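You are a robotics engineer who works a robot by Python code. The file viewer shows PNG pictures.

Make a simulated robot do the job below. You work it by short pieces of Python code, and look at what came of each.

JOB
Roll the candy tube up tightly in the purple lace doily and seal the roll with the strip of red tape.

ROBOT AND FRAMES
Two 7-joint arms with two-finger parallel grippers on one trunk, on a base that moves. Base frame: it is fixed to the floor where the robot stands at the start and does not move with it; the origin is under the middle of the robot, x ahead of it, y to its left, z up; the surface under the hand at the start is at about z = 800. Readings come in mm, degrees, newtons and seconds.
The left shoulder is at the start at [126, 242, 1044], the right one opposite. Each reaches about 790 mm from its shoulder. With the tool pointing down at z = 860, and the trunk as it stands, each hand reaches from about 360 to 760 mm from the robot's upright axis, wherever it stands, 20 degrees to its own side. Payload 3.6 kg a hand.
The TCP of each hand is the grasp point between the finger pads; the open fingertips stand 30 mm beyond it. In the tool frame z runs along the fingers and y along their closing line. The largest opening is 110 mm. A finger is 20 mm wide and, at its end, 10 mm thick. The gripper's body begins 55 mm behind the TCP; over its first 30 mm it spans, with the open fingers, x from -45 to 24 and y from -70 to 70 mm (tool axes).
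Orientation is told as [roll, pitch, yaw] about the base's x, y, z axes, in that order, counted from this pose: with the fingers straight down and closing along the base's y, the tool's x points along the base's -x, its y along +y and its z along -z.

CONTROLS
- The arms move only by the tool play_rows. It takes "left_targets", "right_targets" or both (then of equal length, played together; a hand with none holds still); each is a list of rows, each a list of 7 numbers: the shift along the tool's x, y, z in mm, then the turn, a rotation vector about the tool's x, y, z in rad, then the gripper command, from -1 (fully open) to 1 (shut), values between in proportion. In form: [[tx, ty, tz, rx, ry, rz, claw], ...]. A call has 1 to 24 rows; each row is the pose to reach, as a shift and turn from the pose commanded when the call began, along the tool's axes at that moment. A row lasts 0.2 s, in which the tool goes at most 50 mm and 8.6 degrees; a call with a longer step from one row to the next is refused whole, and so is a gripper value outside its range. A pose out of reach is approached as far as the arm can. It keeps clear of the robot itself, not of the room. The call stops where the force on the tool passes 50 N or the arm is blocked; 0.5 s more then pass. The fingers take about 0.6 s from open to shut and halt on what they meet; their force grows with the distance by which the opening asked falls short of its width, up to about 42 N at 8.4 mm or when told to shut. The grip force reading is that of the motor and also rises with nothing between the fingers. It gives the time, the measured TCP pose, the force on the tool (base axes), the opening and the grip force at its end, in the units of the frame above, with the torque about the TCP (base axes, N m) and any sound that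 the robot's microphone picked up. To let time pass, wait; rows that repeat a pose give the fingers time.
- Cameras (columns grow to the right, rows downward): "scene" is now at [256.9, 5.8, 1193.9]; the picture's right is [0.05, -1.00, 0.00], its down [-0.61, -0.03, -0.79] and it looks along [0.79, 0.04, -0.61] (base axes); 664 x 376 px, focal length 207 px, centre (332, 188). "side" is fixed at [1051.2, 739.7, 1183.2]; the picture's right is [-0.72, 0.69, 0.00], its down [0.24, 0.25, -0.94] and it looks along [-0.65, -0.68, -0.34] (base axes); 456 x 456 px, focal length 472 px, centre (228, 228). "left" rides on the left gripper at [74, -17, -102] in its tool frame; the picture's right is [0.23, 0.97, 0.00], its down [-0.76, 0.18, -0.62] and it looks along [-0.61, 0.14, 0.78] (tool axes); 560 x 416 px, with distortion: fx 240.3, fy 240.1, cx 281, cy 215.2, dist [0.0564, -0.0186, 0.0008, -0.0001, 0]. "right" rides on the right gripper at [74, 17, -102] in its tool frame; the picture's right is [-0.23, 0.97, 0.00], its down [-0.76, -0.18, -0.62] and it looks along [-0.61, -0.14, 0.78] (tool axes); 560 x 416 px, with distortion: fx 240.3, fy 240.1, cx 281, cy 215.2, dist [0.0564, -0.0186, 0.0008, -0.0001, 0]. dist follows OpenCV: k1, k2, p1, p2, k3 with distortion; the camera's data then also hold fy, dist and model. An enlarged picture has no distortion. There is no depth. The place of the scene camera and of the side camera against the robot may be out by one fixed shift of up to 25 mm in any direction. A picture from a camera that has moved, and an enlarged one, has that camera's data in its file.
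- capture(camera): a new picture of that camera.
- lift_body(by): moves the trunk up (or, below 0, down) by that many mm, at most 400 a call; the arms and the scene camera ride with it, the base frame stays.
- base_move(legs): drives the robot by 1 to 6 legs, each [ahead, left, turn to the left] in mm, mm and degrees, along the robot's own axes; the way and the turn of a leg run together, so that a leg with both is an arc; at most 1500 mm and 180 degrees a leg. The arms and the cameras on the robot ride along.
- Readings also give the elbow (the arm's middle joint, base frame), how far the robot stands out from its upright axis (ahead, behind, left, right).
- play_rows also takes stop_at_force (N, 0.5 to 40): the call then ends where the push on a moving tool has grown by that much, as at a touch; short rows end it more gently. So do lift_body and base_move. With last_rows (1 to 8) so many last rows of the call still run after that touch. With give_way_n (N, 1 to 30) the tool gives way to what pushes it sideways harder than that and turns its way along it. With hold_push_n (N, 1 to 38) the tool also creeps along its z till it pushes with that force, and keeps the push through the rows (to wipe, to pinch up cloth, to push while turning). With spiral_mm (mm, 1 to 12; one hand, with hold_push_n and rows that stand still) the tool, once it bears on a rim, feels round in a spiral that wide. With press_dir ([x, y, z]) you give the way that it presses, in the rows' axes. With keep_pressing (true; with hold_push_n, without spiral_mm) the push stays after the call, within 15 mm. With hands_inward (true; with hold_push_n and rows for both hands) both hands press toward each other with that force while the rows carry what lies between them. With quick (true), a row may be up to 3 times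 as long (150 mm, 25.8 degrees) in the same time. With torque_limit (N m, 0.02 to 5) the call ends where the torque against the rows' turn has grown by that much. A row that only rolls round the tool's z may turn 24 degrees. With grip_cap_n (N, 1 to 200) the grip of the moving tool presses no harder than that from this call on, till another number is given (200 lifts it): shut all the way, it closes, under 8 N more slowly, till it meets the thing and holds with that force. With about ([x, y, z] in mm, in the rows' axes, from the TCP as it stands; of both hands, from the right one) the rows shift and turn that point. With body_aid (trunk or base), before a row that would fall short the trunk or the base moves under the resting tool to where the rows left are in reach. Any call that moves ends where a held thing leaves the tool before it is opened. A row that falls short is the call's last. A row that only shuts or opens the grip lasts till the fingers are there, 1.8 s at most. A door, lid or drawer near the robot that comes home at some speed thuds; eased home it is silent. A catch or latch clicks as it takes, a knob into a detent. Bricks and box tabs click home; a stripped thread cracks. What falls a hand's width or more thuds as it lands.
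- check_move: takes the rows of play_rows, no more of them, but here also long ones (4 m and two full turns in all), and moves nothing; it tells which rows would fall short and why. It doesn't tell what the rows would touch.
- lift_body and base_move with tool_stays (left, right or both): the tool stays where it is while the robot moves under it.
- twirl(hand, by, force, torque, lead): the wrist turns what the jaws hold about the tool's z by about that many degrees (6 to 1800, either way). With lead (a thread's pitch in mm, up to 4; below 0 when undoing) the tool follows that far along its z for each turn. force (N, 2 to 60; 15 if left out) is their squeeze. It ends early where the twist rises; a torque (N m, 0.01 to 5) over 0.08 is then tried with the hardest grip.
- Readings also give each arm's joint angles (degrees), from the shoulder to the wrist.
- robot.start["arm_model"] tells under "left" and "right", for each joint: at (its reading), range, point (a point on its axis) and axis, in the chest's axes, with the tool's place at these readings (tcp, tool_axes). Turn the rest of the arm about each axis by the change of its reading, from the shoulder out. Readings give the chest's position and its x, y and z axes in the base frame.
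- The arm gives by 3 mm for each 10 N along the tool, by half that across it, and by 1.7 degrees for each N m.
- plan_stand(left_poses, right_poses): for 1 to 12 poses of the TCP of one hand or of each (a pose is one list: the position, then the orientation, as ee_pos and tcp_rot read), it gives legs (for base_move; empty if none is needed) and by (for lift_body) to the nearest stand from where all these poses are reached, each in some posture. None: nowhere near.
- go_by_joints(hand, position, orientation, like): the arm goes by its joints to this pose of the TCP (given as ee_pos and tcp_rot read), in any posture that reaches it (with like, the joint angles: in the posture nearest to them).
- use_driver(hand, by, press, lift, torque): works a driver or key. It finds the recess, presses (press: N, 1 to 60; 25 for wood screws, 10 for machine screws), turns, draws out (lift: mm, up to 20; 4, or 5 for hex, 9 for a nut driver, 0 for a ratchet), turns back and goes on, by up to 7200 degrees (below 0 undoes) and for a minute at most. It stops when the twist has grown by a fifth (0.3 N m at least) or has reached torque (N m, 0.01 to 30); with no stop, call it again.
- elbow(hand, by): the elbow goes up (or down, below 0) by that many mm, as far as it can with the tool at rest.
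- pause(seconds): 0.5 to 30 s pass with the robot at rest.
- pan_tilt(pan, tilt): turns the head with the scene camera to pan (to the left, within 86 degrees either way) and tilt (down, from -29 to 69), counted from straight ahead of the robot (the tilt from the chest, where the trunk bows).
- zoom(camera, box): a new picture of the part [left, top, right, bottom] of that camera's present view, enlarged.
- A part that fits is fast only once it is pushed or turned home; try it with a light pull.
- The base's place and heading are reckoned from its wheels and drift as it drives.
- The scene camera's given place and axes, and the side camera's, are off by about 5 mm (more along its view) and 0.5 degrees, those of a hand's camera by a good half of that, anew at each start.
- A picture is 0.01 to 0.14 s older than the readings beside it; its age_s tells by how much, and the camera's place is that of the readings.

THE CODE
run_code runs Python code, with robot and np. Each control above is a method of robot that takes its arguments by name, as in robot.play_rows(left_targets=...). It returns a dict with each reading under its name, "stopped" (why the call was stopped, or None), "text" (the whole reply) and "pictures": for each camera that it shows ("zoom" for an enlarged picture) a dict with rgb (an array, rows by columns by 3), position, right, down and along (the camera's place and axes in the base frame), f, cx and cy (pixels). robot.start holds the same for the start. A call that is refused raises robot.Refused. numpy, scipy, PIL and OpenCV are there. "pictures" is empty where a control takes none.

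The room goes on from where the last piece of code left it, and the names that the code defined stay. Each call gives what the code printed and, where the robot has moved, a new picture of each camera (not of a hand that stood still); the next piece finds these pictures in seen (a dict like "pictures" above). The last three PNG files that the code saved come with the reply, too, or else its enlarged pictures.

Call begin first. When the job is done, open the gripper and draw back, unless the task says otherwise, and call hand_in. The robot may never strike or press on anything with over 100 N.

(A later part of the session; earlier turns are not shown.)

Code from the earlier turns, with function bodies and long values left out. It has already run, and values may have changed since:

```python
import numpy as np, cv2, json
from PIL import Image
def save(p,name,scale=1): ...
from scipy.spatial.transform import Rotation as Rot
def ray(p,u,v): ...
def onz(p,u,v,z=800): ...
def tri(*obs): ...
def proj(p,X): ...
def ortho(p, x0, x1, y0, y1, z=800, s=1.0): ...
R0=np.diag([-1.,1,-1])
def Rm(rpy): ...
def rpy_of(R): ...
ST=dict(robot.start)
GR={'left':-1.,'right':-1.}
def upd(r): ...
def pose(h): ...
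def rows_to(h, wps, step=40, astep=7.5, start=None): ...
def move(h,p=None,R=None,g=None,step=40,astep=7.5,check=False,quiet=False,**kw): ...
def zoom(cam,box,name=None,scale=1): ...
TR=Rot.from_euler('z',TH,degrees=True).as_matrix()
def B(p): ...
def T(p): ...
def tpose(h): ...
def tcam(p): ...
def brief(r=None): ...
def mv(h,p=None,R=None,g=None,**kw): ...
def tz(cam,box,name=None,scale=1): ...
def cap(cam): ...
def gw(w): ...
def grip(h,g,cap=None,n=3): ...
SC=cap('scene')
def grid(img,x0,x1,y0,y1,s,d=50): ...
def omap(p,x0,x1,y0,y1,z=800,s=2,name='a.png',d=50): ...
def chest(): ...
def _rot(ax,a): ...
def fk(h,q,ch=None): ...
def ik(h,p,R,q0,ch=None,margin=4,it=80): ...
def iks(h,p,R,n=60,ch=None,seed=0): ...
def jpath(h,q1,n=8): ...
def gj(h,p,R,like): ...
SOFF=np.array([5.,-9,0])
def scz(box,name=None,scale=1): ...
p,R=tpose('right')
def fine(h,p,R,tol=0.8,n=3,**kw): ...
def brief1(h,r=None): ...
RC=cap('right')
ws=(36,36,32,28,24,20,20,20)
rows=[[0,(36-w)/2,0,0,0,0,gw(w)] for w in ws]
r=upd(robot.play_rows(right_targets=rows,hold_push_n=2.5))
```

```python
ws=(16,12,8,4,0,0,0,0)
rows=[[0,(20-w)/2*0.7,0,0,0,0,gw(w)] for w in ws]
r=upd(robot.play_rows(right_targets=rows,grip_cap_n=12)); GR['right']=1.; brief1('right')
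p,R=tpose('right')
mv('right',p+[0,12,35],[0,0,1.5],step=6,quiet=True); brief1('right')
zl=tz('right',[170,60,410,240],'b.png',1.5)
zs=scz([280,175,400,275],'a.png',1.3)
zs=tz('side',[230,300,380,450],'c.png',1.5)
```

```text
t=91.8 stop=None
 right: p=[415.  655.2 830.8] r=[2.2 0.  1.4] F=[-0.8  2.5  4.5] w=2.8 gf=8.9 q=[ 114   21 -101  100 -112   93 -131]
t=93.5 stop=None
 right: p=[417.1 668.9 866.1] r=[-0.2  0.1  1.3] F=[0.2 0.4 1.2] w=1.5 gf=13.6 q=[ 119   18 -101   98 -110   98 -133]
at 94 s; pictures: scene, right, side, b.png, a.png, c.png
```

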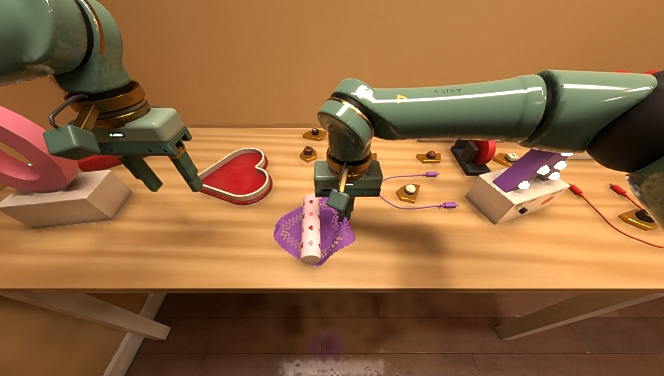

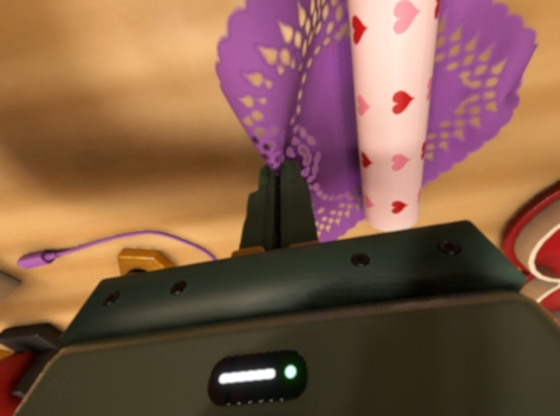

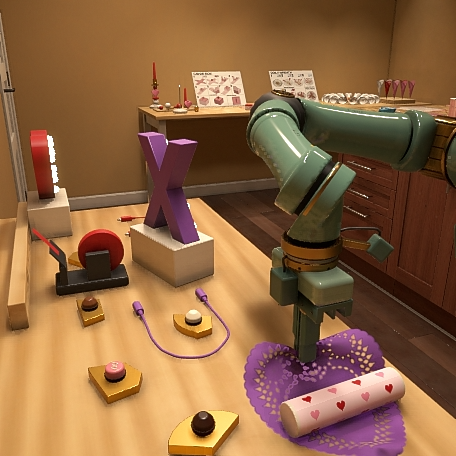

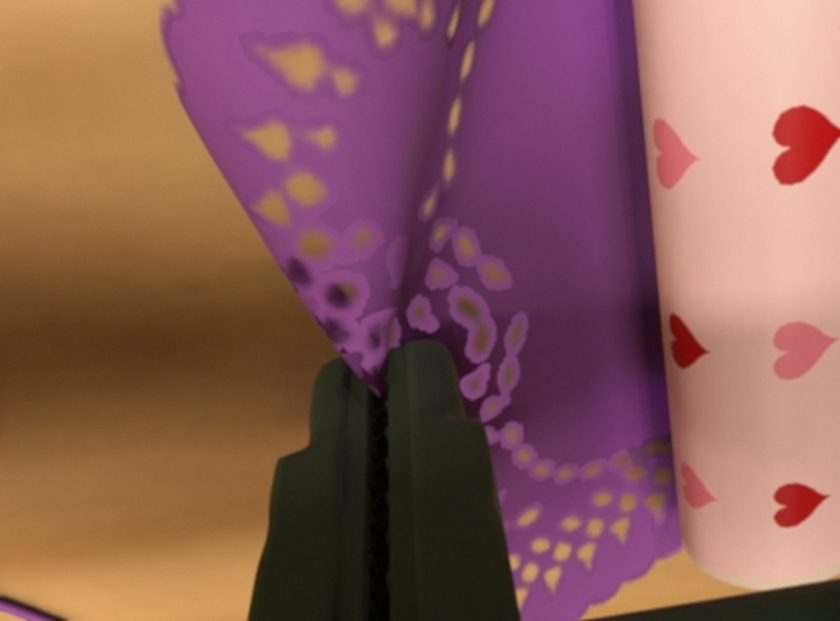

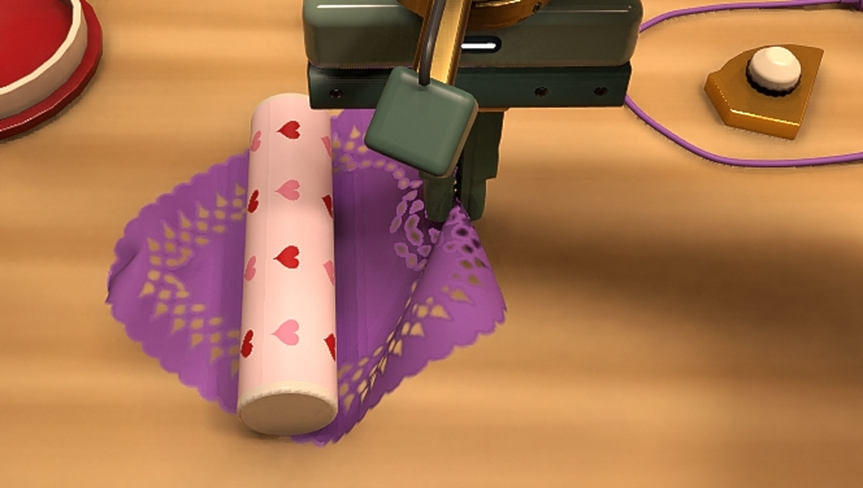

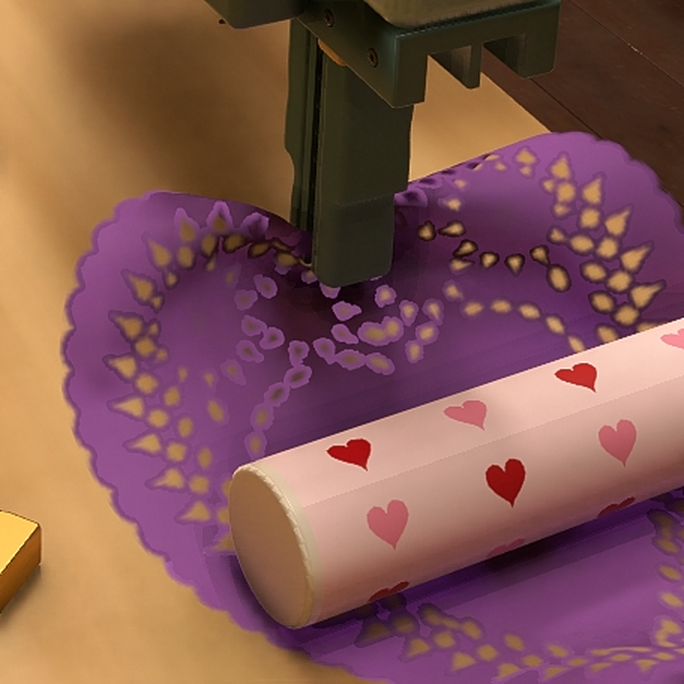

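```python
grip('right',gw(25),n=3)
p,R=tpose('right')
mv('right',p+[0,-50,60],[0,0,0],step=20,quiet=True); 
r=upd(robot.pause(seconds=2))
zs=scz([260,180,400,285],'a.png',1.3)
zs=tz('side',[230,306,410,456],'c.png',1.5)
```

```text
t=95.0 stop=None
 left: p=[402.1 959.6 962.6] r=[ 0.1  0.  -0. ] F=[-0.6 -0.2 -0.4] w=59.8 gf=0.0 q=[ 127   54  -93  110  146 -121   98]
 right: p=[417.2 668.9 866.1] r=[-0.1  0.   1.4] F=[-0.5  0.1  0.6] w=24.6 gf=0.1 q=[ 119   18 -101   98 -110   98 -133]
at 98 s; pictures: scene, right, side, a.png, c.png
```

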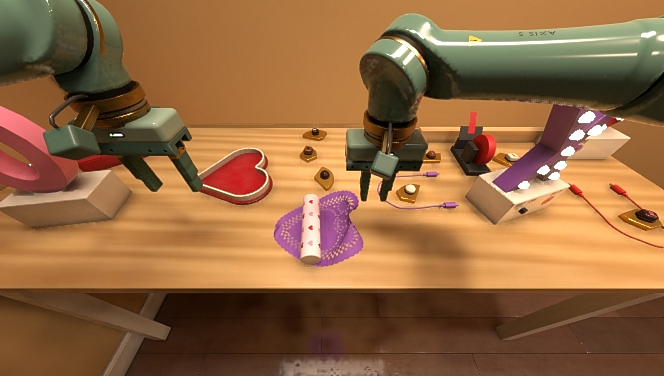

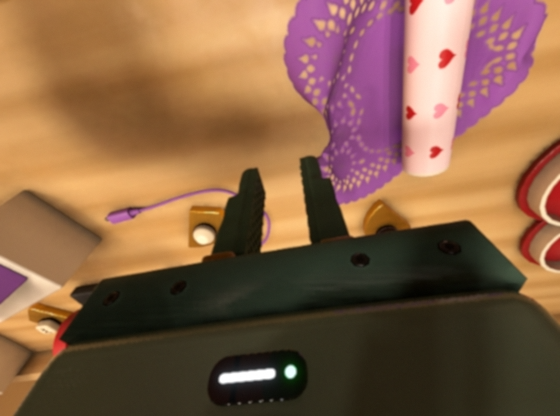

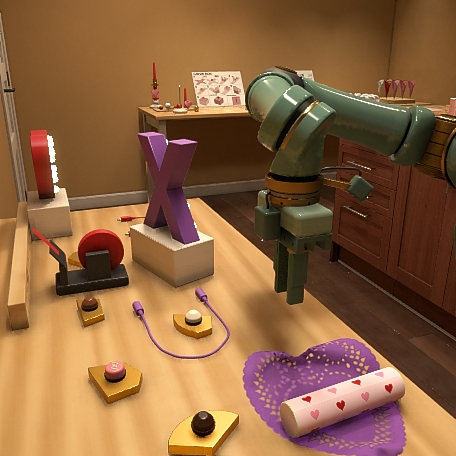

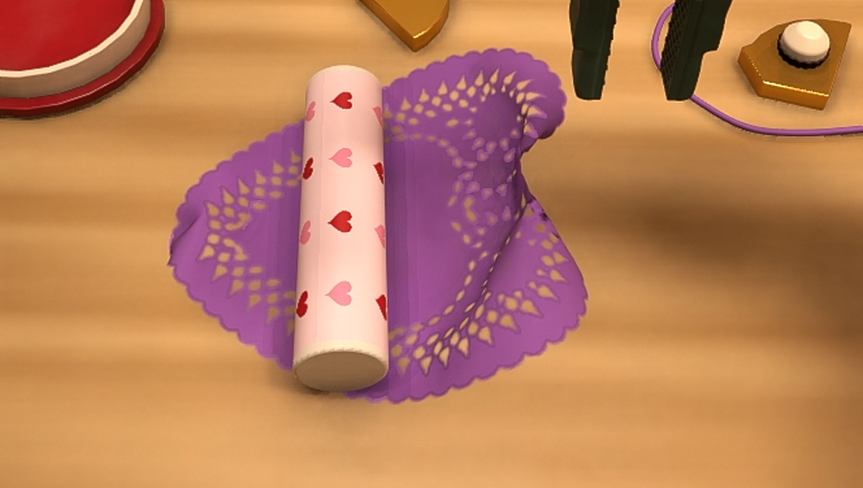

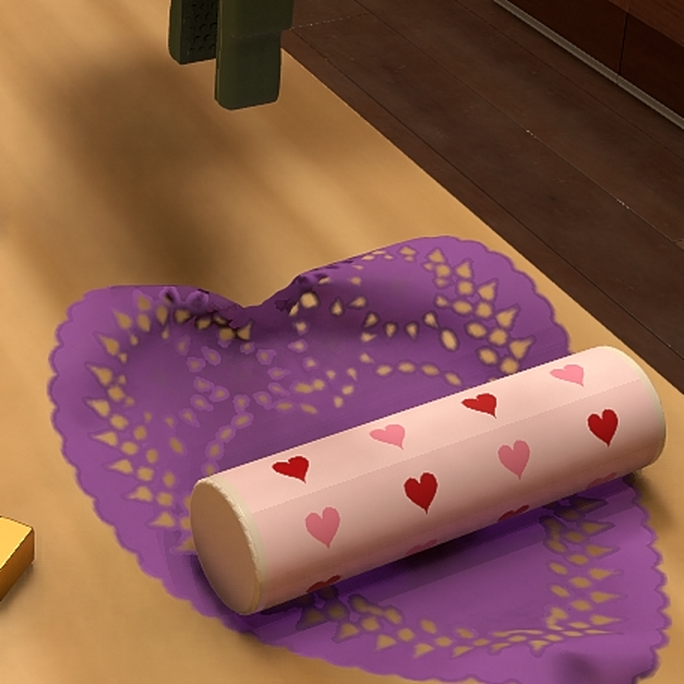

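```python
def campose(h,cpos,look,up=(0,0,1),flip=True):
    # tool pose that puts the hand camera at cpos, with the free part of the picture (25 deg above the axis) on 'look'
    s=1 if h=='right' else -1
    c=np.array([74,17*s,-102.]); al=np.array([-0.61,-0.14*s,0.78]); dn=np.array([-0.76,-0.18*s,-0.62]); rt=np.cross(dn,al)
    v=al*np.cos(np.radians(27))-dn*np.sin(np.radians(27)); v/=np.linalg.norm(v)
    d=np.array(look,float)-cpos; d/=np.linalg.norm(d)
    u=np.array(up,float); u=u-d*(u@d); u/=np.linalg.norm(u)
    w=dn-v*(dn@v); w/=np.linalg.norm(w)
    if not flip: u=-u
    R=np.c_[d,u,np.cross(d,u)]@np.c_[v,w,np.cross(v,w)].T
    return np.array(cpos,float)-R@c,R
def look(cam,X,half=60,name='a.png',scale=1.5,rot=None):
    P=cap(cam); 
    if cam=='scene': P['position']=P['position']+SOFF
    u,v=proj(P,X)[0]; H,W=P['rgb'].shape[:2]
    hx=min(W/2,half); hy=min(H/2,half*H/W)
    u=np.clip(u,hx,W-hx); v=np.clip(v,hy,H-hy)
    p=tz(cam,[u-hx,v-hy,u+hx,v+hy])
    if cam=='scene': p['position']=p['position']+SOFF
    if name:
        im=Image.fromarray(np.asarray(p['rgb']).astype(np.uint8)); im=im.resize((int(im.width*scale),int(im.height*scale)),Image.LANCZOS)
        if rot is None: rot=180 if (cam in('left','right') and p['down'][2]>0) else 0
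        if rot: im=im.rotate(rot,expand=True)
        im.save(name)
    return p
r=upd(robot.pause(seconds=8))
zs=scz([260,180,400,285],'a.png',1.3)
p,R=campose('right',np.array([200,670,850.]),[400,680,815]); print(p,rpy_of(R))
q,e=ik('right',p,R,ST['right_joint angles']); print(q,e)
p,R=campose('right',np.array([230,640,900.]),[400,680,815],flip=False); print(p,rpy_of(R))
q,e=ik('right',p,R,ST['right_joint angles']); print(q,e)
print(T([*ST['robot x, y, heading'][:2],0]),chest()[0])
```

```text
[322.7 676.1 882.9] [-30.  -64.8  35.2]
[ 150.6  -19.  -125.8  140.  -160.   109.2  -63.4] 0.0681973198944738
[308.1 658.4 801.4] [  41.9   70.8 -123. ]
[ -30.2  -19.   -24.1  136.5 -160.    20.9  -73.7] 0.15692501857051352
[-103.3  701.2    0. ] [   9.9  701.3 1045. ]
at 106 s; pictures: scene, side, a.png
```

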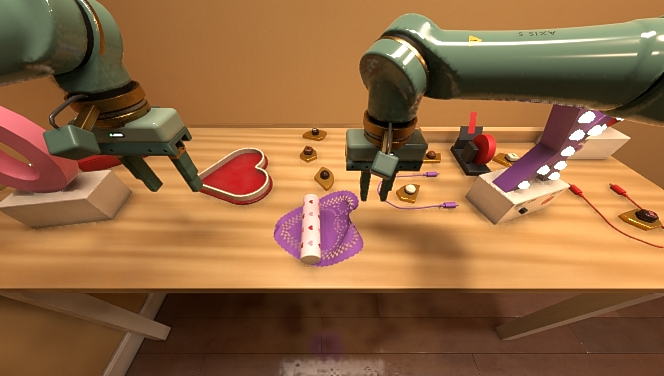

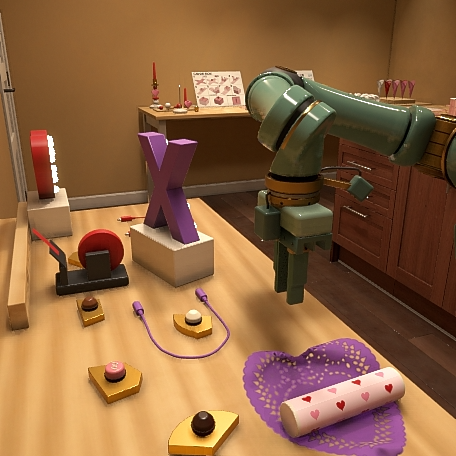

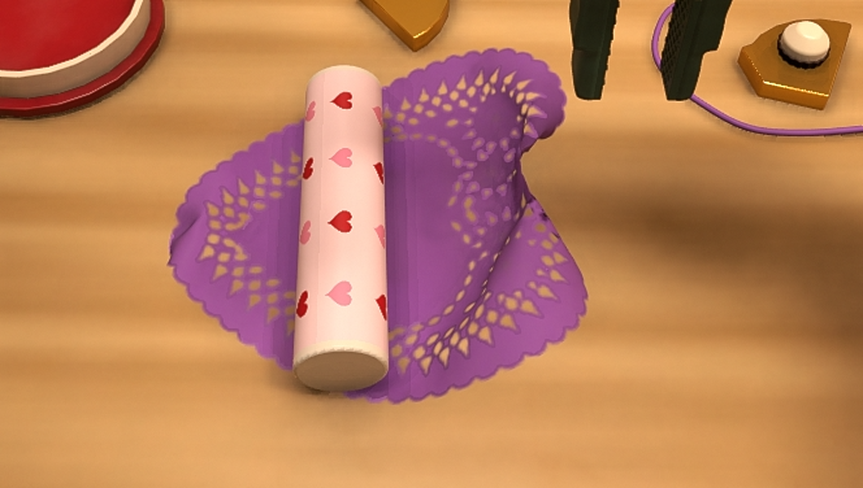

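```python
zr1=look('right',[415,655,810],90,'a.png')
def plan(h,wps,verbose=True):
    # wps list of (p,R) in table frame: asks check_move
    rows=rows_to(h,[(B(p),TR@(Rm(R) if np.array(R).shape==(3,) else R),GR[h]) for p,R in wps],step=1000,astep=170)
    r=robot.check_move(**{h+'_targets':rows}); 
    if verbose: print(r['text'])
    return r['text'].startswith('every row')
plan('right',[([370,600,880],[25,-30,0])])
mv('right',[370,600,880],[25,-30,0],g=gw(80),step=25,quiet=True); brief1('right')
zr2=look('right',[415,660,810],100,'b.png')
```

```text
every row is in reach
t=108.1 stop=None
 right: p=[369.4 600.4 880.4] r=[ 24.8 -30.   -0.3] F=[0.2 0.1 0.2] w=79.3 gf=0.0 q=[ 112   52  -96  140 -142   72 -109]
at 108 s; pictures: scene, right, side, a.png, b.png
```

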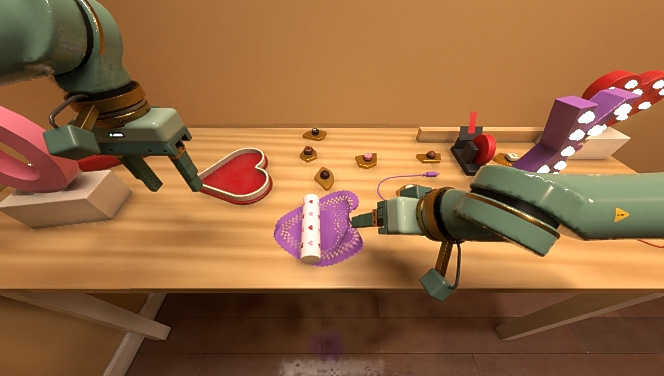

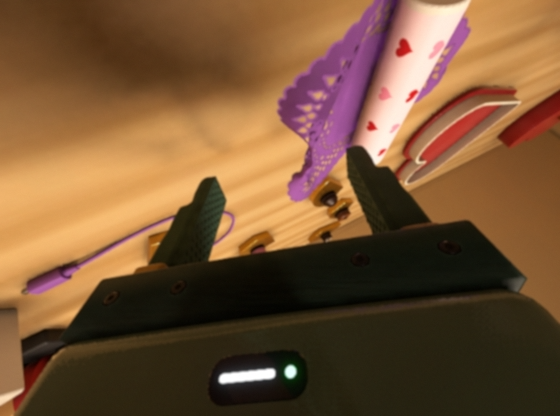

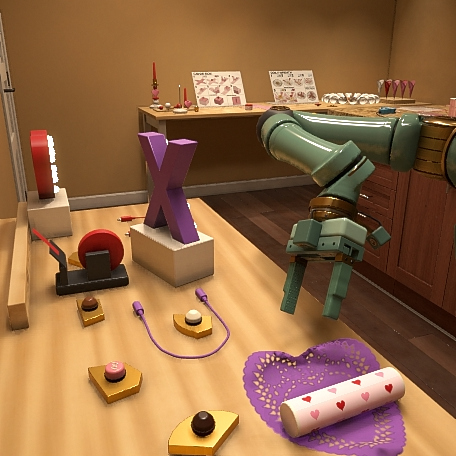

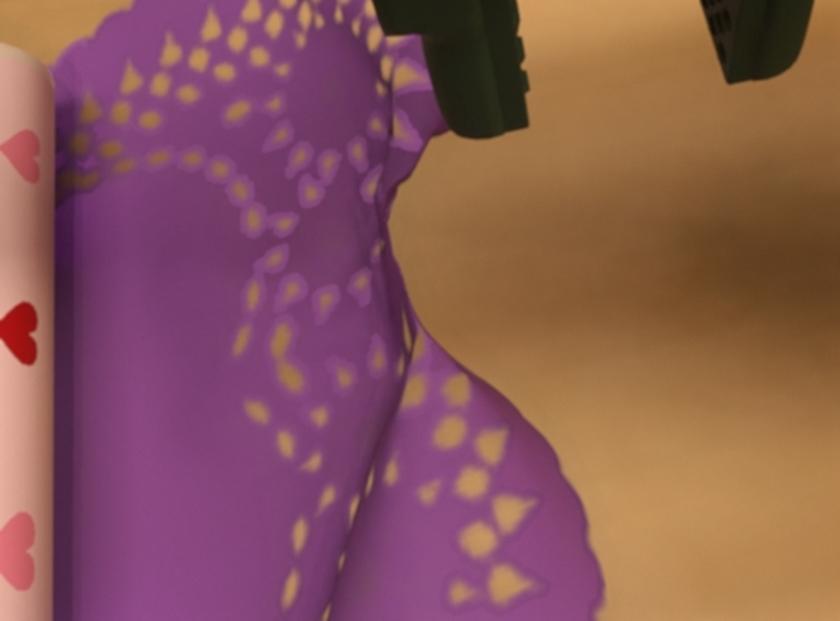

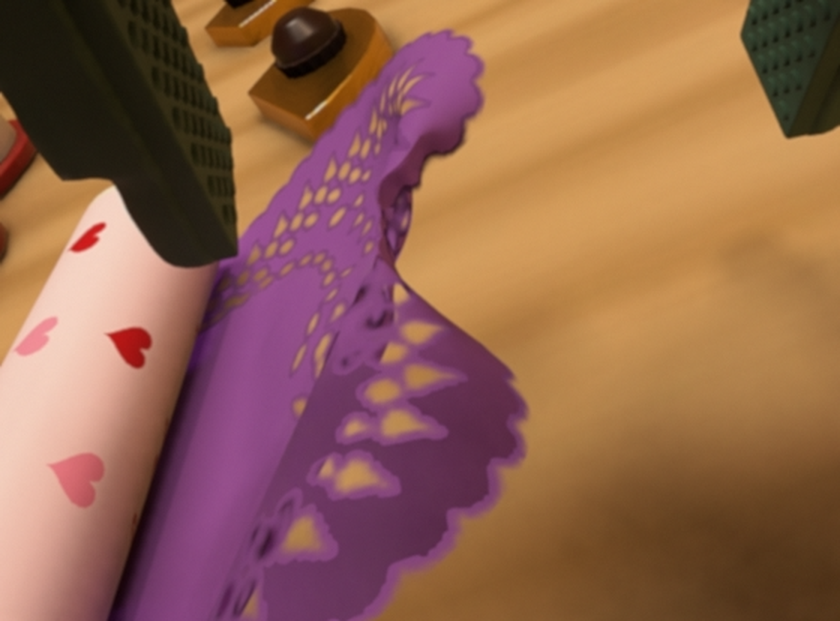

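```python
zs=look('scene',[415,670,810],45,'a.png')
save(zr2,'b.png',1.5)
zd=tz('side',[235,325,385,456],'c.png',2)
```

```text
at 108 s; pictures: a.png, b.png, c.png
```

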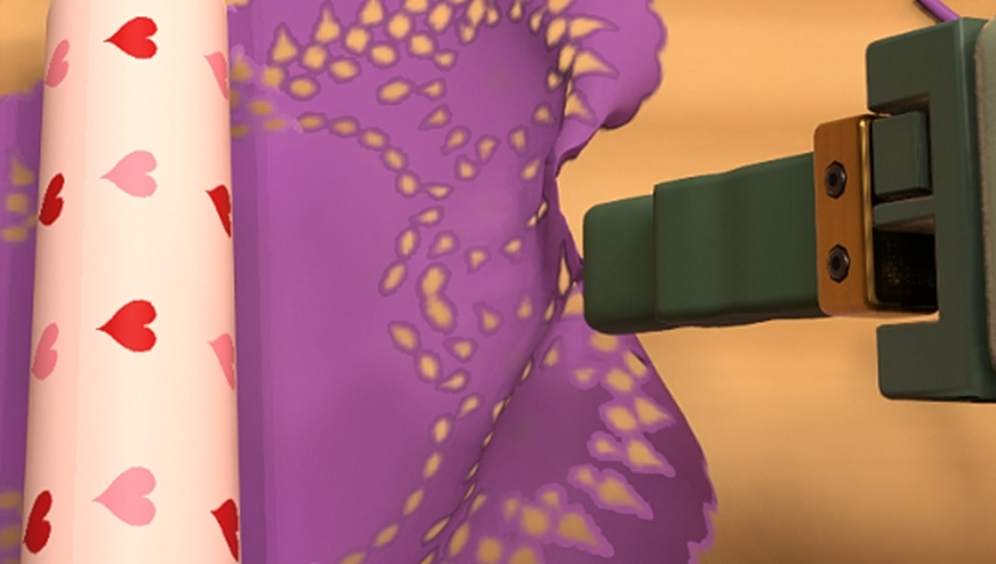

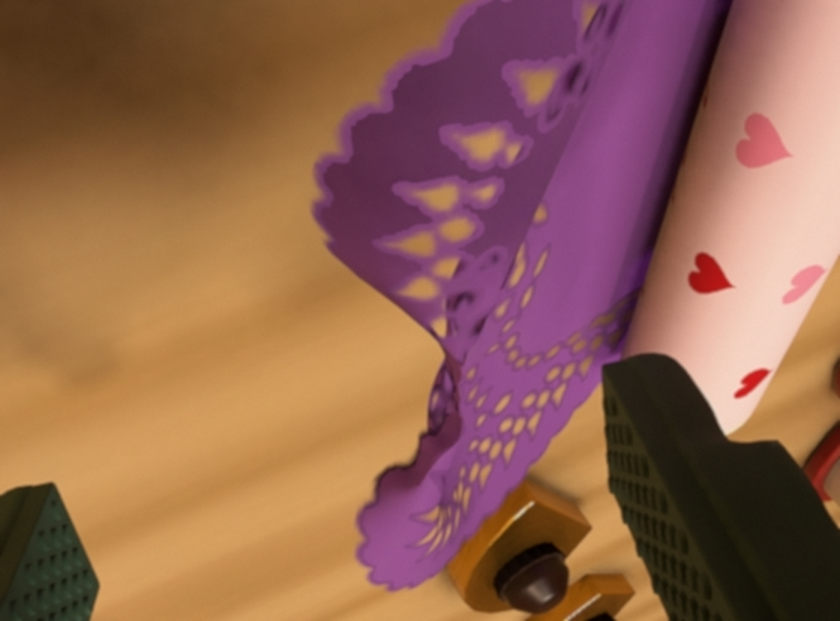

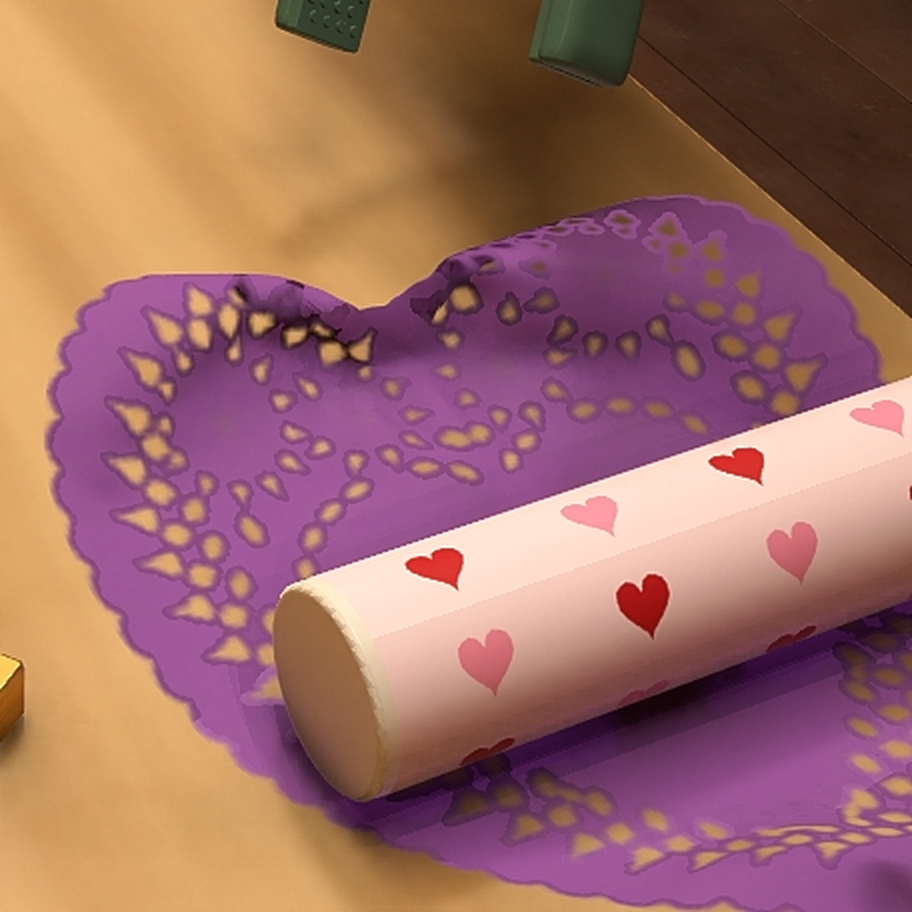

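```python
s=1/1.5
def T2(*obs): return tri(*[(p,u*s,v*s) for p,u,v in obs])
print('near spike1',T2((zs,674,471),(zr2,393,189)))
print('near spike2',T2((zs,653,523),(zr2,441,131)))
print('near edge',T2((zs,717,505),(zr2,316,168)))
print('far edge',T2((zs,665,35),(zr2,359,548)))
print('far edge2',T2((zs,620,127),(zr2,378,476)))
print('heart',T2((zs,100,328),(zr2,733,287)), T2((zs,97,497),(zr2,791,156)))
```

```text
near spike1 (array([366.1, 641.7, 825.1]), [0.7, 0.7])
near spike2 (array([354.6, 646.5, 828.9]), [1.3, 1.3])
near edge (array([365. , 633.3, 816.5]), [1.1, 1.1])
far edge (array([460.3, 635.9, 830.8]), [0.2, 0.2])
far edge2 (array([443.9, 644.5, 823.7]), [1.7, 1.7])
heart (array([412.8, 736.2, 822.2]), [16.5, 16.5]) (array([379.5, 735.1, 820.8]), [16.7, 16.7])
at 108 s; pictures: none, as the robot has not moved
```

```python
SC['position']=SC['position']+0
SC0=dict(SC); SC0['position']=SC['position']+SOFF
SCn=cap('scene'); SCn['position']=SCn['position']+SOFF
print('O box',onz(SC0,28,229),onz(SC0,113,219),onz(SC0,132,191))
print('X box',onz(SCn,470,198),onz(SCn,497,224), 'cable',onz(SCn,378,187),'choc',onz(SCn,397,197),onz(SCn,327,192))
PSI=1.5
def ori(yaw,th,pit=0,psi=None):
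    psi=PSI if psi is None else psi
    return (Rot.from_euler('z',psi,degrees=True)*Rot.from_euler('x',th,degrees=True)*Rot.from_euler('y',pit,degrees=True)*Rot.from_euler('z',yaw,degrees=True)).as_matrix()@R0
def boxpts(x0,x1,y0,y1,z0,z1,d=10):
    xs=np.linspace(x0,x1,max(2,int((x1-x0)/d)+1));ys=np.linspace(y0,y1,max(2,int((y1-y0)/d)+1));zs_=np.linspace(z0,z1,max(2,int((z1-z0)/d)+1))
    P=np.array(np.meshgrid(xs,ys,zs_)).reshape(3,-1).T
    m=(np.isclose(P[:,0],x0)|np.isclose(P[:,0],x1)|np.isclose(P[:,1],y0)|np.isclose(P[:,1],y1)|np.isclose(P[:,2],z0)|np.isclose(P[:,2],z1))
    return P[m]
def cylpts(r,z0,z1,d=12):
    return np.array([[r*np.cos(t),r*np.sin(t),z] for t in np.linspace(0,2*np.pi,24,endpoint=False) for z in np.linspace(z0,z1,max(2,int((z1-z0)/d)+1))])
def sphpts(c,r):
    i=np.arange(120)+.5; ph=np.arccos(1-2*i/120); t=np.pi*(1+5**.5)*i
    return np.array(c)+r*np.c_[np.cos(t)*np.sin(ph),np.sin(t)*np.sin(ph),np.cos(ph)]
def handpts(h,w,fingers=True):
    s=1 if h=='right' else -1
    P=[boxpts(-24,24,-64,64,-105,-55),boxpts(-45,-20,-20,20,-100,-58),cylpts(40,-235,-105),sphpts([83,19*s,-113],24),boxpts(35,85,5*s-5,5*s+15,-150,-118)]
    for sg in(1,-1):
        y=sorted([sg*w/2,sg*(w/2+15)]); P.append(boxpts(-12,12,y[0],y[1],-55,5,5))
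        if fingers:
            y=sorted([sg*w/2,sg*(w/2+10)]); P.append(boxpts(-10,10,y[0],y[1],5,30,5))
    return np.vstack(P)
OBS={'Xlamp':([400,185,800],[575,385,1055]),'Olamp':([410,1185,800],[530,1380,1060]),'heartbox':([475,850,800],[700,1060,838]),'choc1':([520,690,800],[615,750,835]),'choc2':([485,470,800],[550,540,835]),'cable':([425,410,800],[600,585,812])}
def dbox(P,lo,hi): return np.linalg.norm(np.maximum(0,np.maximum(np.array(lo)-P,P-np.array(hi))),axis=1)
def armpts(h,q):
    p,R,pts,_=fk(h,q); out=[]
    for A,Bb,r in((pts[1],pts[3],62),(pts[3],pts[5],52)):
        for t in np.linspace(0,1,10): out.append(np.r_[A+(Bb-A)*t,r])
    return np.array(out)
from scipy.spatial import cKDTree
def clear(h,p,R,w,q=None):
    P=handpts(h,w)@R.T+p; Pb=handpts(h,w,False)@R.T+p
    d={k:dbox(P,*v).min() for k,v in OBS.items()}
    m=Pb[:,0]>280; d['tab']=Pb[m,2].min()-800 if m.any() else 99
    if q is not None:
        A=armpts(h,q)
        for k,v in OBS.items(): d[k]=min(d[k],(dbox(A[:,:3],*v)-A[:,3]).min())
        d['armtab']=(dbox(A[:,:3],[283,-200,760],[900,1600,800])-A[:,3]).min()
    return {k:int(v) for k,v in d.items() if v<60}
def hh(pl,Rl,wl,pr,Rr,wr):
    A=handpts('left',wl)@Rl.T+pl; Bb=handpts('right',wr)@Rr.T+pr
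    return cKDTree(A).query(Bb)[0].min()
def tcp_from(pt,R,loc): return np.array(pt,float)-R@np.array(loc,float)
for h,yaw,th,pt in(('right',-90,55,[413,630,818]),('right',-90,30,[413,715,845]),('right',-90,70,[413,735,845]),('left',90,-35,[413,735,815]),('left',90,-10,[413,735,845])):
    R=ori(yaw,th); p=tcp_from(pt,R,[10,0,30])
    print(h,th,p)
    for mg,q,el in iks(h,p,R,30)[:4]: print('  ',round(mg),q.round(),el.round(),clear(h,p,R,80,q))
    q,e=ik(h,p,R,ST[h+'_joint angles']); print('  near',q.round(),round(e,4),clear(h,p,R,80,q))
```

```text
O box [ 405.3 1350.4  800. ] [ 432.8 1187.1  800. ] [ 520.3 1204.7  800. ]
X box [499.9 358.4 800. ] [423.4 335.  800. ] cable [536.7 577.5 800. ] choc [502.1 536.1 800. ] [518.  708.4 800. ]
right 55 [413.8 599.7 827. ]
   36 [ 99.  53. -98. 108. -62.  45. -76.] [ 238.  228. 1004.] {'Xlamp': -27, 'choc2': 7, 'cable': 9, 'tab': 14}
   36 [  58.   43.  -42.  108. -104.   80.  -71.] [203. 262. 868.] {'Xlamp': -16, 'choc2': 7, 'cable': 9, 'tab': 14, 'armtab': 37}
   36 [ 63.  47. -51. 108. -97.  73. -70.] [209. 249. 892.] {'Xlamp': -19, 'choc2': 7, 'cable': 9, 'tab': 14, 'armtab': 53}
   36 [  49.   34.  -28.  108. -119.   96.  -76.] [193. 299. 825.] {'Xlamp': -10, 'choc2': 7, 'cable': 9, 'tab': 14, 'armtab': 11}
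  near [ 82.  53. -76. 108. -80.  57. -70.] 0.0 {'Xlamp': -24, 'choc2': 7, 'cable': 9, 'tab': 14}
right 30 [413.6 691.3 866. ]
   38 [ 115.   30. -100.  106.  -92.   62.  -38.] [ 313.  329. 1070.] {'Xlamp': 10, 'choc1': 55, 'tab': 55}
   38 [  87.   27.  -66.  106. -123.   95.  -47.] [306. 341. 949.] {'Xlamp': 18, 'choc1': 55, 'tab': 55}
   38 [ 100.   31.  -83.  106. -108.   79.  -41.] [ 312.  327. 1007.] {'Xlamp': 10, 'choc1': 55, 'tab': 55}
   38 [  85.   26.  -63.  106. -126.   98.  -49.] [304. 346. 939.] {'Xlamp': 20, 'choc1': 55, 'tab': 55}
  near [  94.   30.  -75.  106. -115.   86.  -43.] 0.0 {'Xlamp': 13, 'choc1': 55, 'tab': 55}
right 70 [413.8 703.4 845.9]
   40 [ 77.  40. -74. 104. -72.  42. -68.] [258. 284. 914.] {'Xlamp': 10, 'choc1': 50, 'choc2': 48, 'cable': 27, 'tab': 23, 'armtab': 55}
   40 [ 85.  41. -84. 104. -60.  36. -73.] [268. 280. 943.] {'Xlamp': 5, 'choc1': 50, 'choc2': 48, 'cable': 27, 'tab': 23, 'armtab': 58}
   40 [ 62.  33. -53. 104. -93.  59. -65.] [234. 309. 855.] {'Xlamp': 25, 'choc1': 50, 'choc2': 48, 'cable': 27, 'tab': 23, 'armtab': 11}
   40 [  50.   22.  -34.  104. -112.   79.  -70.] [208. 358. 802.] {'Xlamp': 46, 'choc1': 50, 'choc2': 48, 'cable': 27, 'tab': 23, 'armtab': -13}
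  near [ 74.  39. -70. 104. -77.  45. -67.] 0.0001 {'Xlamp': 12, 'choc1': 50, 'choc2': 48, 'cable': 27, 'tab': 23, 'armtab': 44}
left -35 [412.3 760.4 833.8]
   34 [  76.   36.  -59.  110. -123.   90.  -51.] [ 262. 1106.  911.] {'heartbox': 45, 'choc1': 52, 'tab': 22, 'armtab': 51}
   34 [ 109.   40. -101.  110.  -93.   56.  -41.] [ 282. 1125. 1039.] {'heartbox': 45, 'choc1': 52, 'tab': 22}
   34 [  85.   39.  -71.  110. -114.   79.  -46.] [ 269. 1120.  949.] {'heartbox': 45, 'choc1': 52, 'tab': 22}
   33 [  70.   32.  -51.  110. -131.   99.  -56.] [ 256. 1091.  885.] {'heartbox': 45, 'choc1': 52, 'tab': 22, 'armtab': 27}
  near [ 110.   40. -103.  110.  118.  -54.  168.] 0.0 {'heartbox': 45, 'choc1': 52, 'tab': 22}
left -10 [412.6 750.1 872.8]
   40 [ 106.   26.  -85.  104. -120.  103.  -44.] [ 319. 1056. 1035.] {'choc1': 57}
   40 [ 123.   25. -105.  104.  -99.   82.  -37.] [ 312. 1050. 1110.] {'choc1': 57}
   33 [  98.   25.  -75.  104. -131.  114.  -49.] [ 318. 1050.  999.] {'choc1': 57}
   28 [  86.   20.  -60.  104.  126. -134. -144.] [ 312. 1029.  943.] {'choc1': 57}
  near [ 144.   14. -132.  104.  144.  -55.  168.] 0.0 {'choc1': 57}
at 108 s; pictures: none, as the robot has not moved
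```

```python
OBS.pop('Xlamp',None)
XO=np.array([423,335,0.]); XR=Rot.from_euler('z',22,degrees=True).as_matrix()
XB={'Xbox':([-3,-165,800],[92,3,870]),'Xlet':([15,-172,860],[78,10,1055])}
def corners(lo,hi): return np.array([[x,y,z] for x in(lo[0],hi[0]) for y in(lo[1],hi[1]) for z in(lo[2],hi[2])],float)
img=np.asarray(SCn['rgb']).astype(np.uint8).copy(); img=cv2.resize(img,None,fx=2,fy=2,interpolation=cv2.INTER_CUBIC)
def drawbox(img,P,C,sc_=2):
    uv=(proj(P,C)*sc_).astype(int)
    for i in range(8):
        for j in(1,2,4):
            if not i&j: cv2.line(img,tuple(map(int,uv[i])),tuple(map(int,uv[i|j])),(0,255,255),1)
for k,v in XB.items(): drawbox(img,SCn,corners(*v)@XR.T+XO)
for k,v in OBS.items(): drawbox(img,SCn,corners(*v))
Image.fromarray(img).save('a.png')
def dall(P):
    d={k:dbox(P,*v) for k,v in OBS.items()}
    Q=(P-XO)@XR
    d.update({k:dbox(Q,*v) for k,v in XB.items()}); return d
def clear(h,p,R,w,q=None,ch=None,thr=60):
    P=handpts(h,w)@R.T+p; Pb=handpts(h,w,False)@R.T+p
    d={k:v.min() for k,v in dall(P).items()}
    m=Pb[:,0]>280; d['tab']=Pb[m,2].min()-800 if m.any() else 99
    if q is not None:
        A=armpts(h,q,ch)
        for k,v in dall(A[:,:3]).items(): d[k]=min(d[k],(v-A[:,3]).min())
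        d['armtab']=(dbox(A[:,:3],[283,-200,760],[900,1600,800])-A[:,3]).min()
    return {k:int(v) for k,v in d.items() if v<thr}
def armpts(h,q,ch=None):
    p,R,pts,_=fk(h,q,ch); out=[]
    for A,Bb,r in((pts[1],pts[3],62),(pts[3],pts[5],52)):
        for t in np.linspace(0,1,10): out.append(np.r_[A+(Bb-A)*t,r])
    return np.array(out)
print('now',clear('right',*tpose('right'),80,ST['right_joint angles']))
cp,cR=chest()
for off in([0,0,0],[-70,0,0],[-70,50,0],[-70,50,60]):
  ch=(cp+off,cR); print(off)
  for h,yaw,th,pt,q0 in(('right',-90,50,[413,630,818],[100,50,-98,108,-62,45,-76]),('right',-90,30,[413,715,845],[110,30,-95,106,-92,62,-38]),('right',-90,70,[413,735,845],[90,41,-90,104,-60,36,-73]),('left',90,-35,[413,735,815],[109,40,-101,110,-93,56,-41]),('left',90,-35,[413,800,815],[109,40,-101,110,-93,56,-41])):
    R=ori(yaw,th); p=tcp_from(pt,R,[10,0,30])
    q,e=ik(h,p,R,q0,ch); print('  ',h,th,q.round(),round(e,4),clear(h,p,R,80,q,ch,80))
```

```text
now {'cable': 39, 'tab': 50}
[0, 0, 0]
   right 50 [ 105.   52. -103.  109.  -67.   46.  -69.] 0.0 {'choc2': 13, 'cable': 12, 'Xbox': 73, 'Xlet': 25, 'tab': 17}
   right 30 [113.  31. -98. 106. -95.  65. -38.] 0.0 {'choc1': 55, 'Xlet': 51, 'tab': 55}
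   right 70 [ 87.  41. -87. 104. -57.  34. -75.] 0.0 {'choc1': 50, 'choc2': 48, 'cable': 27, 'Xbox': 64, 'Xlet': 51, 'tab': 23, 'armtab': 58}
   left -35 [ 109.   40. -101.  110.  -93.   56.  -41.] 0.0001 {'Olamp': 79, 'heartbox': 45, 'choc1': 52, 'tab': 22}
   left -35 [ 109.   51. -101.  112.  -88.   59.  -52.] 0.0004 {'heartbox': 9, 'choc1': 76, 'tab': 22}
[-70, 0, 0]
   right 50 [103.  43. -99.  90. -62.  56. -82.] 0.0 {'choc2': 13, 'cable': 12, 'Xbox': 79, 'Xlet': 37, 'tab': 17}
   right 30 [111.  25. -97.  87. -89.  69. -54.] 0.0 {'choc1': 55, 'tab': 55}
   right 70 [ 87.  33. -83.  85. -54.  47. -87.] 0.0 {'choc1': 50, 'choc2': 48, 'cable': 27, 'Xlet': 78, 'tab': 23, 'armtab': 58}
   left -35 [108.  34. -99.  91. -85.  61. -57.] 0.0 {'heartbox': 45, 'choc1': 52, 'tab': 22}
   left -35 [108.  42. -99.  93. -82.  64. -66.] 0.0001 {'heartbox': 9, 'choc1': 76, 'tab': 22}
[-70, 50, 0]
   right 50 [102.  49. -98.  89. -61.  61. -89.] 0.0 {'choc2': 13, 'cable': 12, 'Xlet': 43, 'tab': 17}
   right 30 [112.  32. -98.  90. -88.  71. -59.] 0.0 {'choc1': 55, 'tab': 55}
   right 70 [ 86.  40. -81.  87. -52.  53. -92.] 0.0 {'choc1': 50, 'choc2': 48, 'cable': 27, 'tab': 23, 'armtab': 58}
   left -35 [107.  26. -98.  88. -87.  60. -51.] 0.0 {'heartbox': 45, 'choc1': 52, 'tab': 22}
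   left -35 [108.  36. -99.  92. -84.  62. -59.] 0.0 {'heartbox': 9, 'choc1': 76, 'tab': 22}
[-70, 50, 60]
   right 50 [ 95.  47. -98.  84. -60.  58. -95.] 0.0 {'choc2': 13, 'cable': 12, 'Xlet': 43, 'tab': 17}
   right 30 [106.  32. -99.  89. -90.  65. -59.] 0.0 {'choc1': 55, 'tab': 55}
   right 70 [  80.   37.  -81.   80.  -52.   54. -101.] 0.0005 {'choc1': 50, 'choc2': 48, 'cable': 27, 'tab': 23, 'armtab': 58}
   left -35 [ 101.   25. -100.   85.  -88.   54.  -53.] 0.0001 {'heartbox': 45, 'choc1': 52, 'tab': 22}
   left -35 [ 101.   34. -101.   89.  -85.   56.  -60.] 0.0 {'heartbox': 9, 'choc1': 76, 'tab': 22}
at 108 s; pictures: a.png
```

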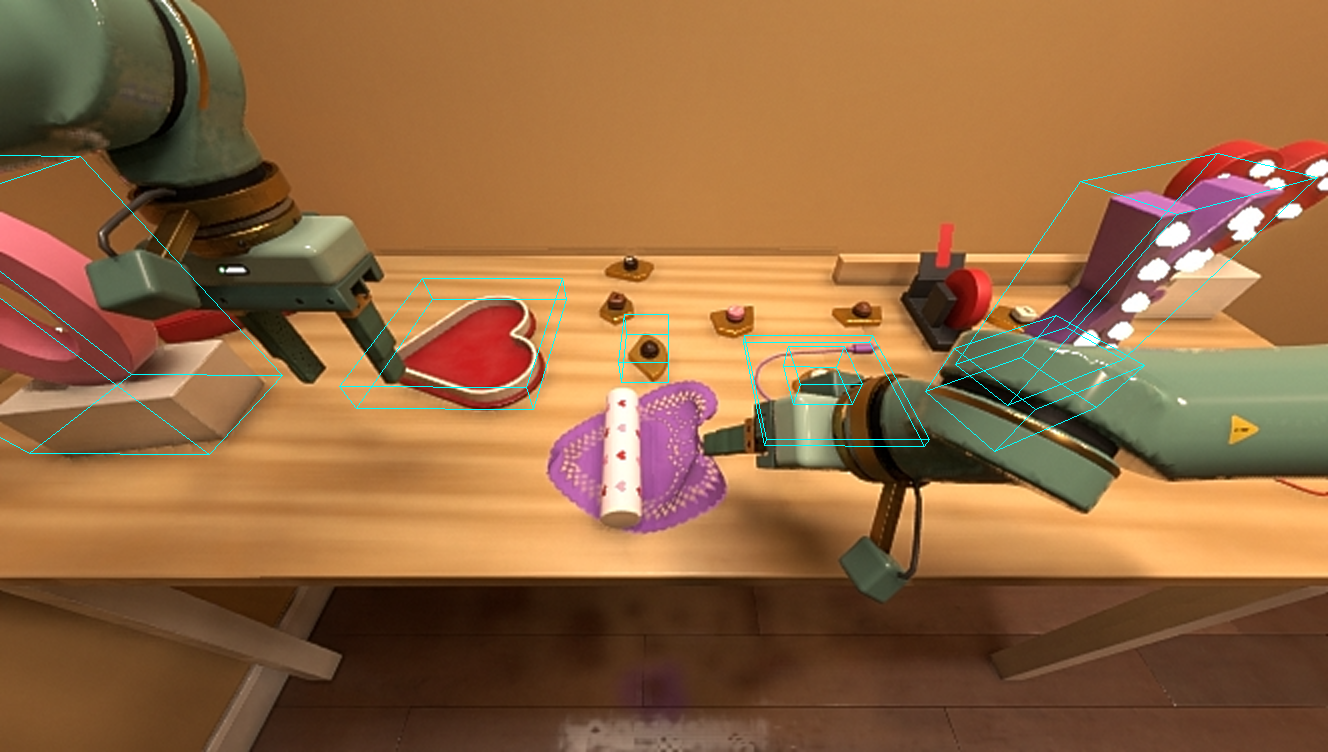

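```python
ref0=scz([280,120,440,210]); 
mv('right',[370,590,930],[0,0,-30],step=25,quiet=True)
r=upd(robot.base_move(legs=[[-70,0,0],[0,35,0]])); brief(r); print(T([*ST['robot x, y, heading'][:2],0]),ST['robot x, y, heading'][2])
ref1=scz([290,110,450,200])
A=ortho(ref0,500,720,480,820,808,2); Bi=ortho(ref1,500,720,480,820,808,2)
def reg(A,Bi,s):
    a=cv2.cvtColor(A,cv2.COLOR_RGB2GRAY).astype(np.float32); b=cv2.cvtColor(Bi,cv2.COLOR_RGB2GRAY).astype(np.float32)
    (dx,dy),q=cv2.phaseCorrelate(a,b,cv2.createHanningWindow(a.shape[::-1],cv2.CV_32F)); return -dy/s,-dx/s,q
print('shift a,b',reg(A,Bi,2))
Image.fromarray(np.vstack([A,Bi])).save('a.png')
R=ori(90,-30); q,e=ik('left',np.array([380,900,960.]),R,[115,45,-100,100,-90,65,-55]); print(q,e); jpath('left',q)
```

```text
t=111.4 stop=None
 left: p=[328.9 990.9 961.8] r=[ 0.2 -0.1  0.1] F=[-0.  -0.7 -0.5] w=59.8 gf=0.1 q=[ 127   54  -93  110  146 -121   98]
 right: p=[298.8 622.8 928.9] r=[  0.2   0.3 -30.1] F=[ 0.4 -0.2  0.5] w=79.3 gf=0.1 q=[ 125   34  -94  115 -109  108 -104]
[-172.7  733.7    0. ] -22.4
shift a,b (-1.1604327909918766, 0.6825752543390706, 0.329857187859806)
[125.2  49.3 -98.3  99.5 -82.1  83.  -66. ] 4.193703411308322e-06
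[327.9 990.9 962.4] [ 0.3 -0.1 -0. ] el [ 147.6 1212.1 1106.7] wr [ 327.4  990.  1152.4]
[407.4 972.7 974.8] [ -2.6 -23.3  -6.9] el [ 150.3 1210.  1106.4] wr [ 334.1  990.5 1149.2]
[ 480.   953.3 1022.5] [ 11.1 -48.5 -29.8] el [ 153.  1207.8 1106. ] wr [ 340.6  991.  1145.9]
[ 516.2  922.5 1090.5] [ 62.1 -54.1 -89. ] el [ 155.7 1205.6 1105.6] wr [ 347.   991.6 1142.6]
[ 504.9  877.8 1143.5] [  91.5  -26.1 -127.7] el [ 158.3 1203.4 1105.1] wr [ 353.3  992.2 1139.1]
[ 460.9  832.7 1149. ] [  94.1   11.1 -146.9] el [ 161.  1201.2 1104.7] wr [ 359.5  992.9 1135.6]
[ 413.3  812.2 1101.2] [  76.8   44.5 -174.6] el [ 163.6 1198.9 1104.1] wr [ 365.6  993.5 1132. ]
[ 385.1  835.2 1025.2] [ 26.5  52.7 126.9] el [ 166.1 1196.6 1103.6] wr [ 371.6  994.3 1128.3]
[380. 900. 960.] [-0.  30.  91.5] el [ 168.7 1194.3 1103. ] wr [ 377.5  995.  1124.5]
at 111 s; pictures: scene, right, left, side, a.png
```

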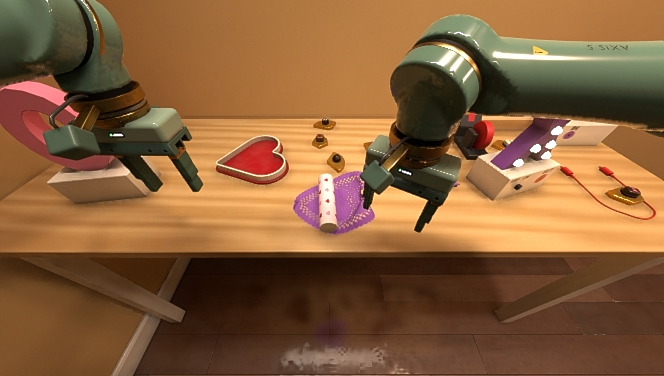

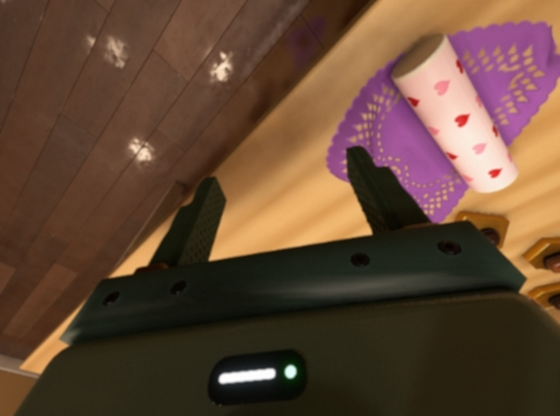

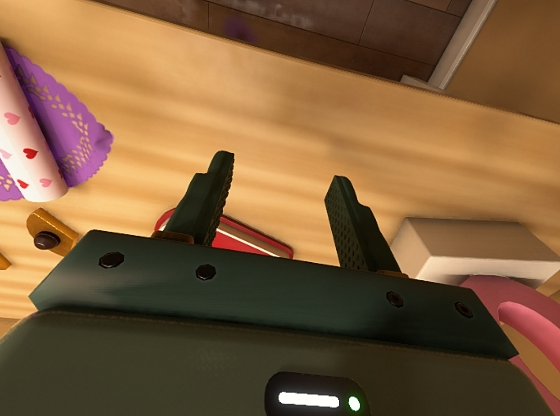

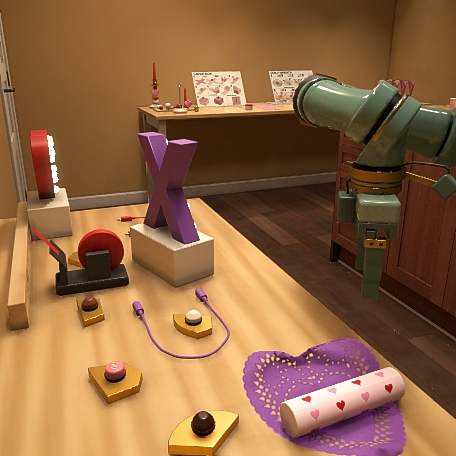

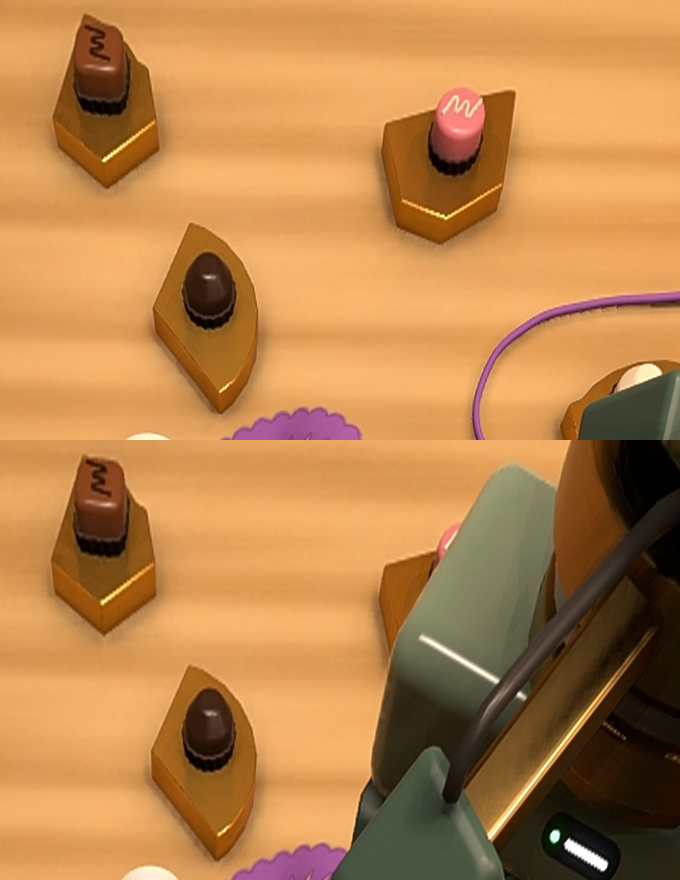

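```python
gj('left',[380,900,960],ori(90,-30),q)
R=ori(-90,35); 
q2,e=ik('right',np.array([390,600,900.]),R,ST['right_joint angles']); print(q2,e,clear('right',np.array([390,600,900.]),R,80,q2))
plan('right',[([390,600,900],R)])
mv('right',[390,600,900],R,step=25,astep=6,quiet=True); brief()
print(clear('right',*tpose('right'),80,ST['right_joint angles']))
```

```text
t=117.0 stop=None
 left: p=[380.2 899.3 960. ] r=[ 0.1 30.1 91.4] F=[-0.3 -1.2 -0.1] w=59.8 gf=0.0 q=[124  49 -96 100 -83  84 -66]
 right: p=[298.2 625.7 929.7] r=[  0.1   0.3 -30. ] F=[ 0.8 -0.3  0.4] w=79.3 gf=0.0 q=[ 124   34  -94  115 -109  108 -104]
[100.   47.3 -76.6  99.  -95.7  85.3 -67. ] 3.193112163115856e-05 {}
every row is in reach
t=120.0 stop=None
 left: p=[380.2 899.2 960.1] r=[ 0.1 30.1 91.4] F=[-0.2  0.5  0.5] w=59.8 gf=0.1 q=[124  49 -96 100 -83  84 -66]
 right: p=[388.9 601.1 899.4] r=[ -0.2  35.1 -88.4] F=[ 0.5  0.2 -0.4] w=79.3 gf=0.1 q=[100  47 -77  99 -95  85 -67]
{}
at 120 s; pictures: scene, right, left, side
```

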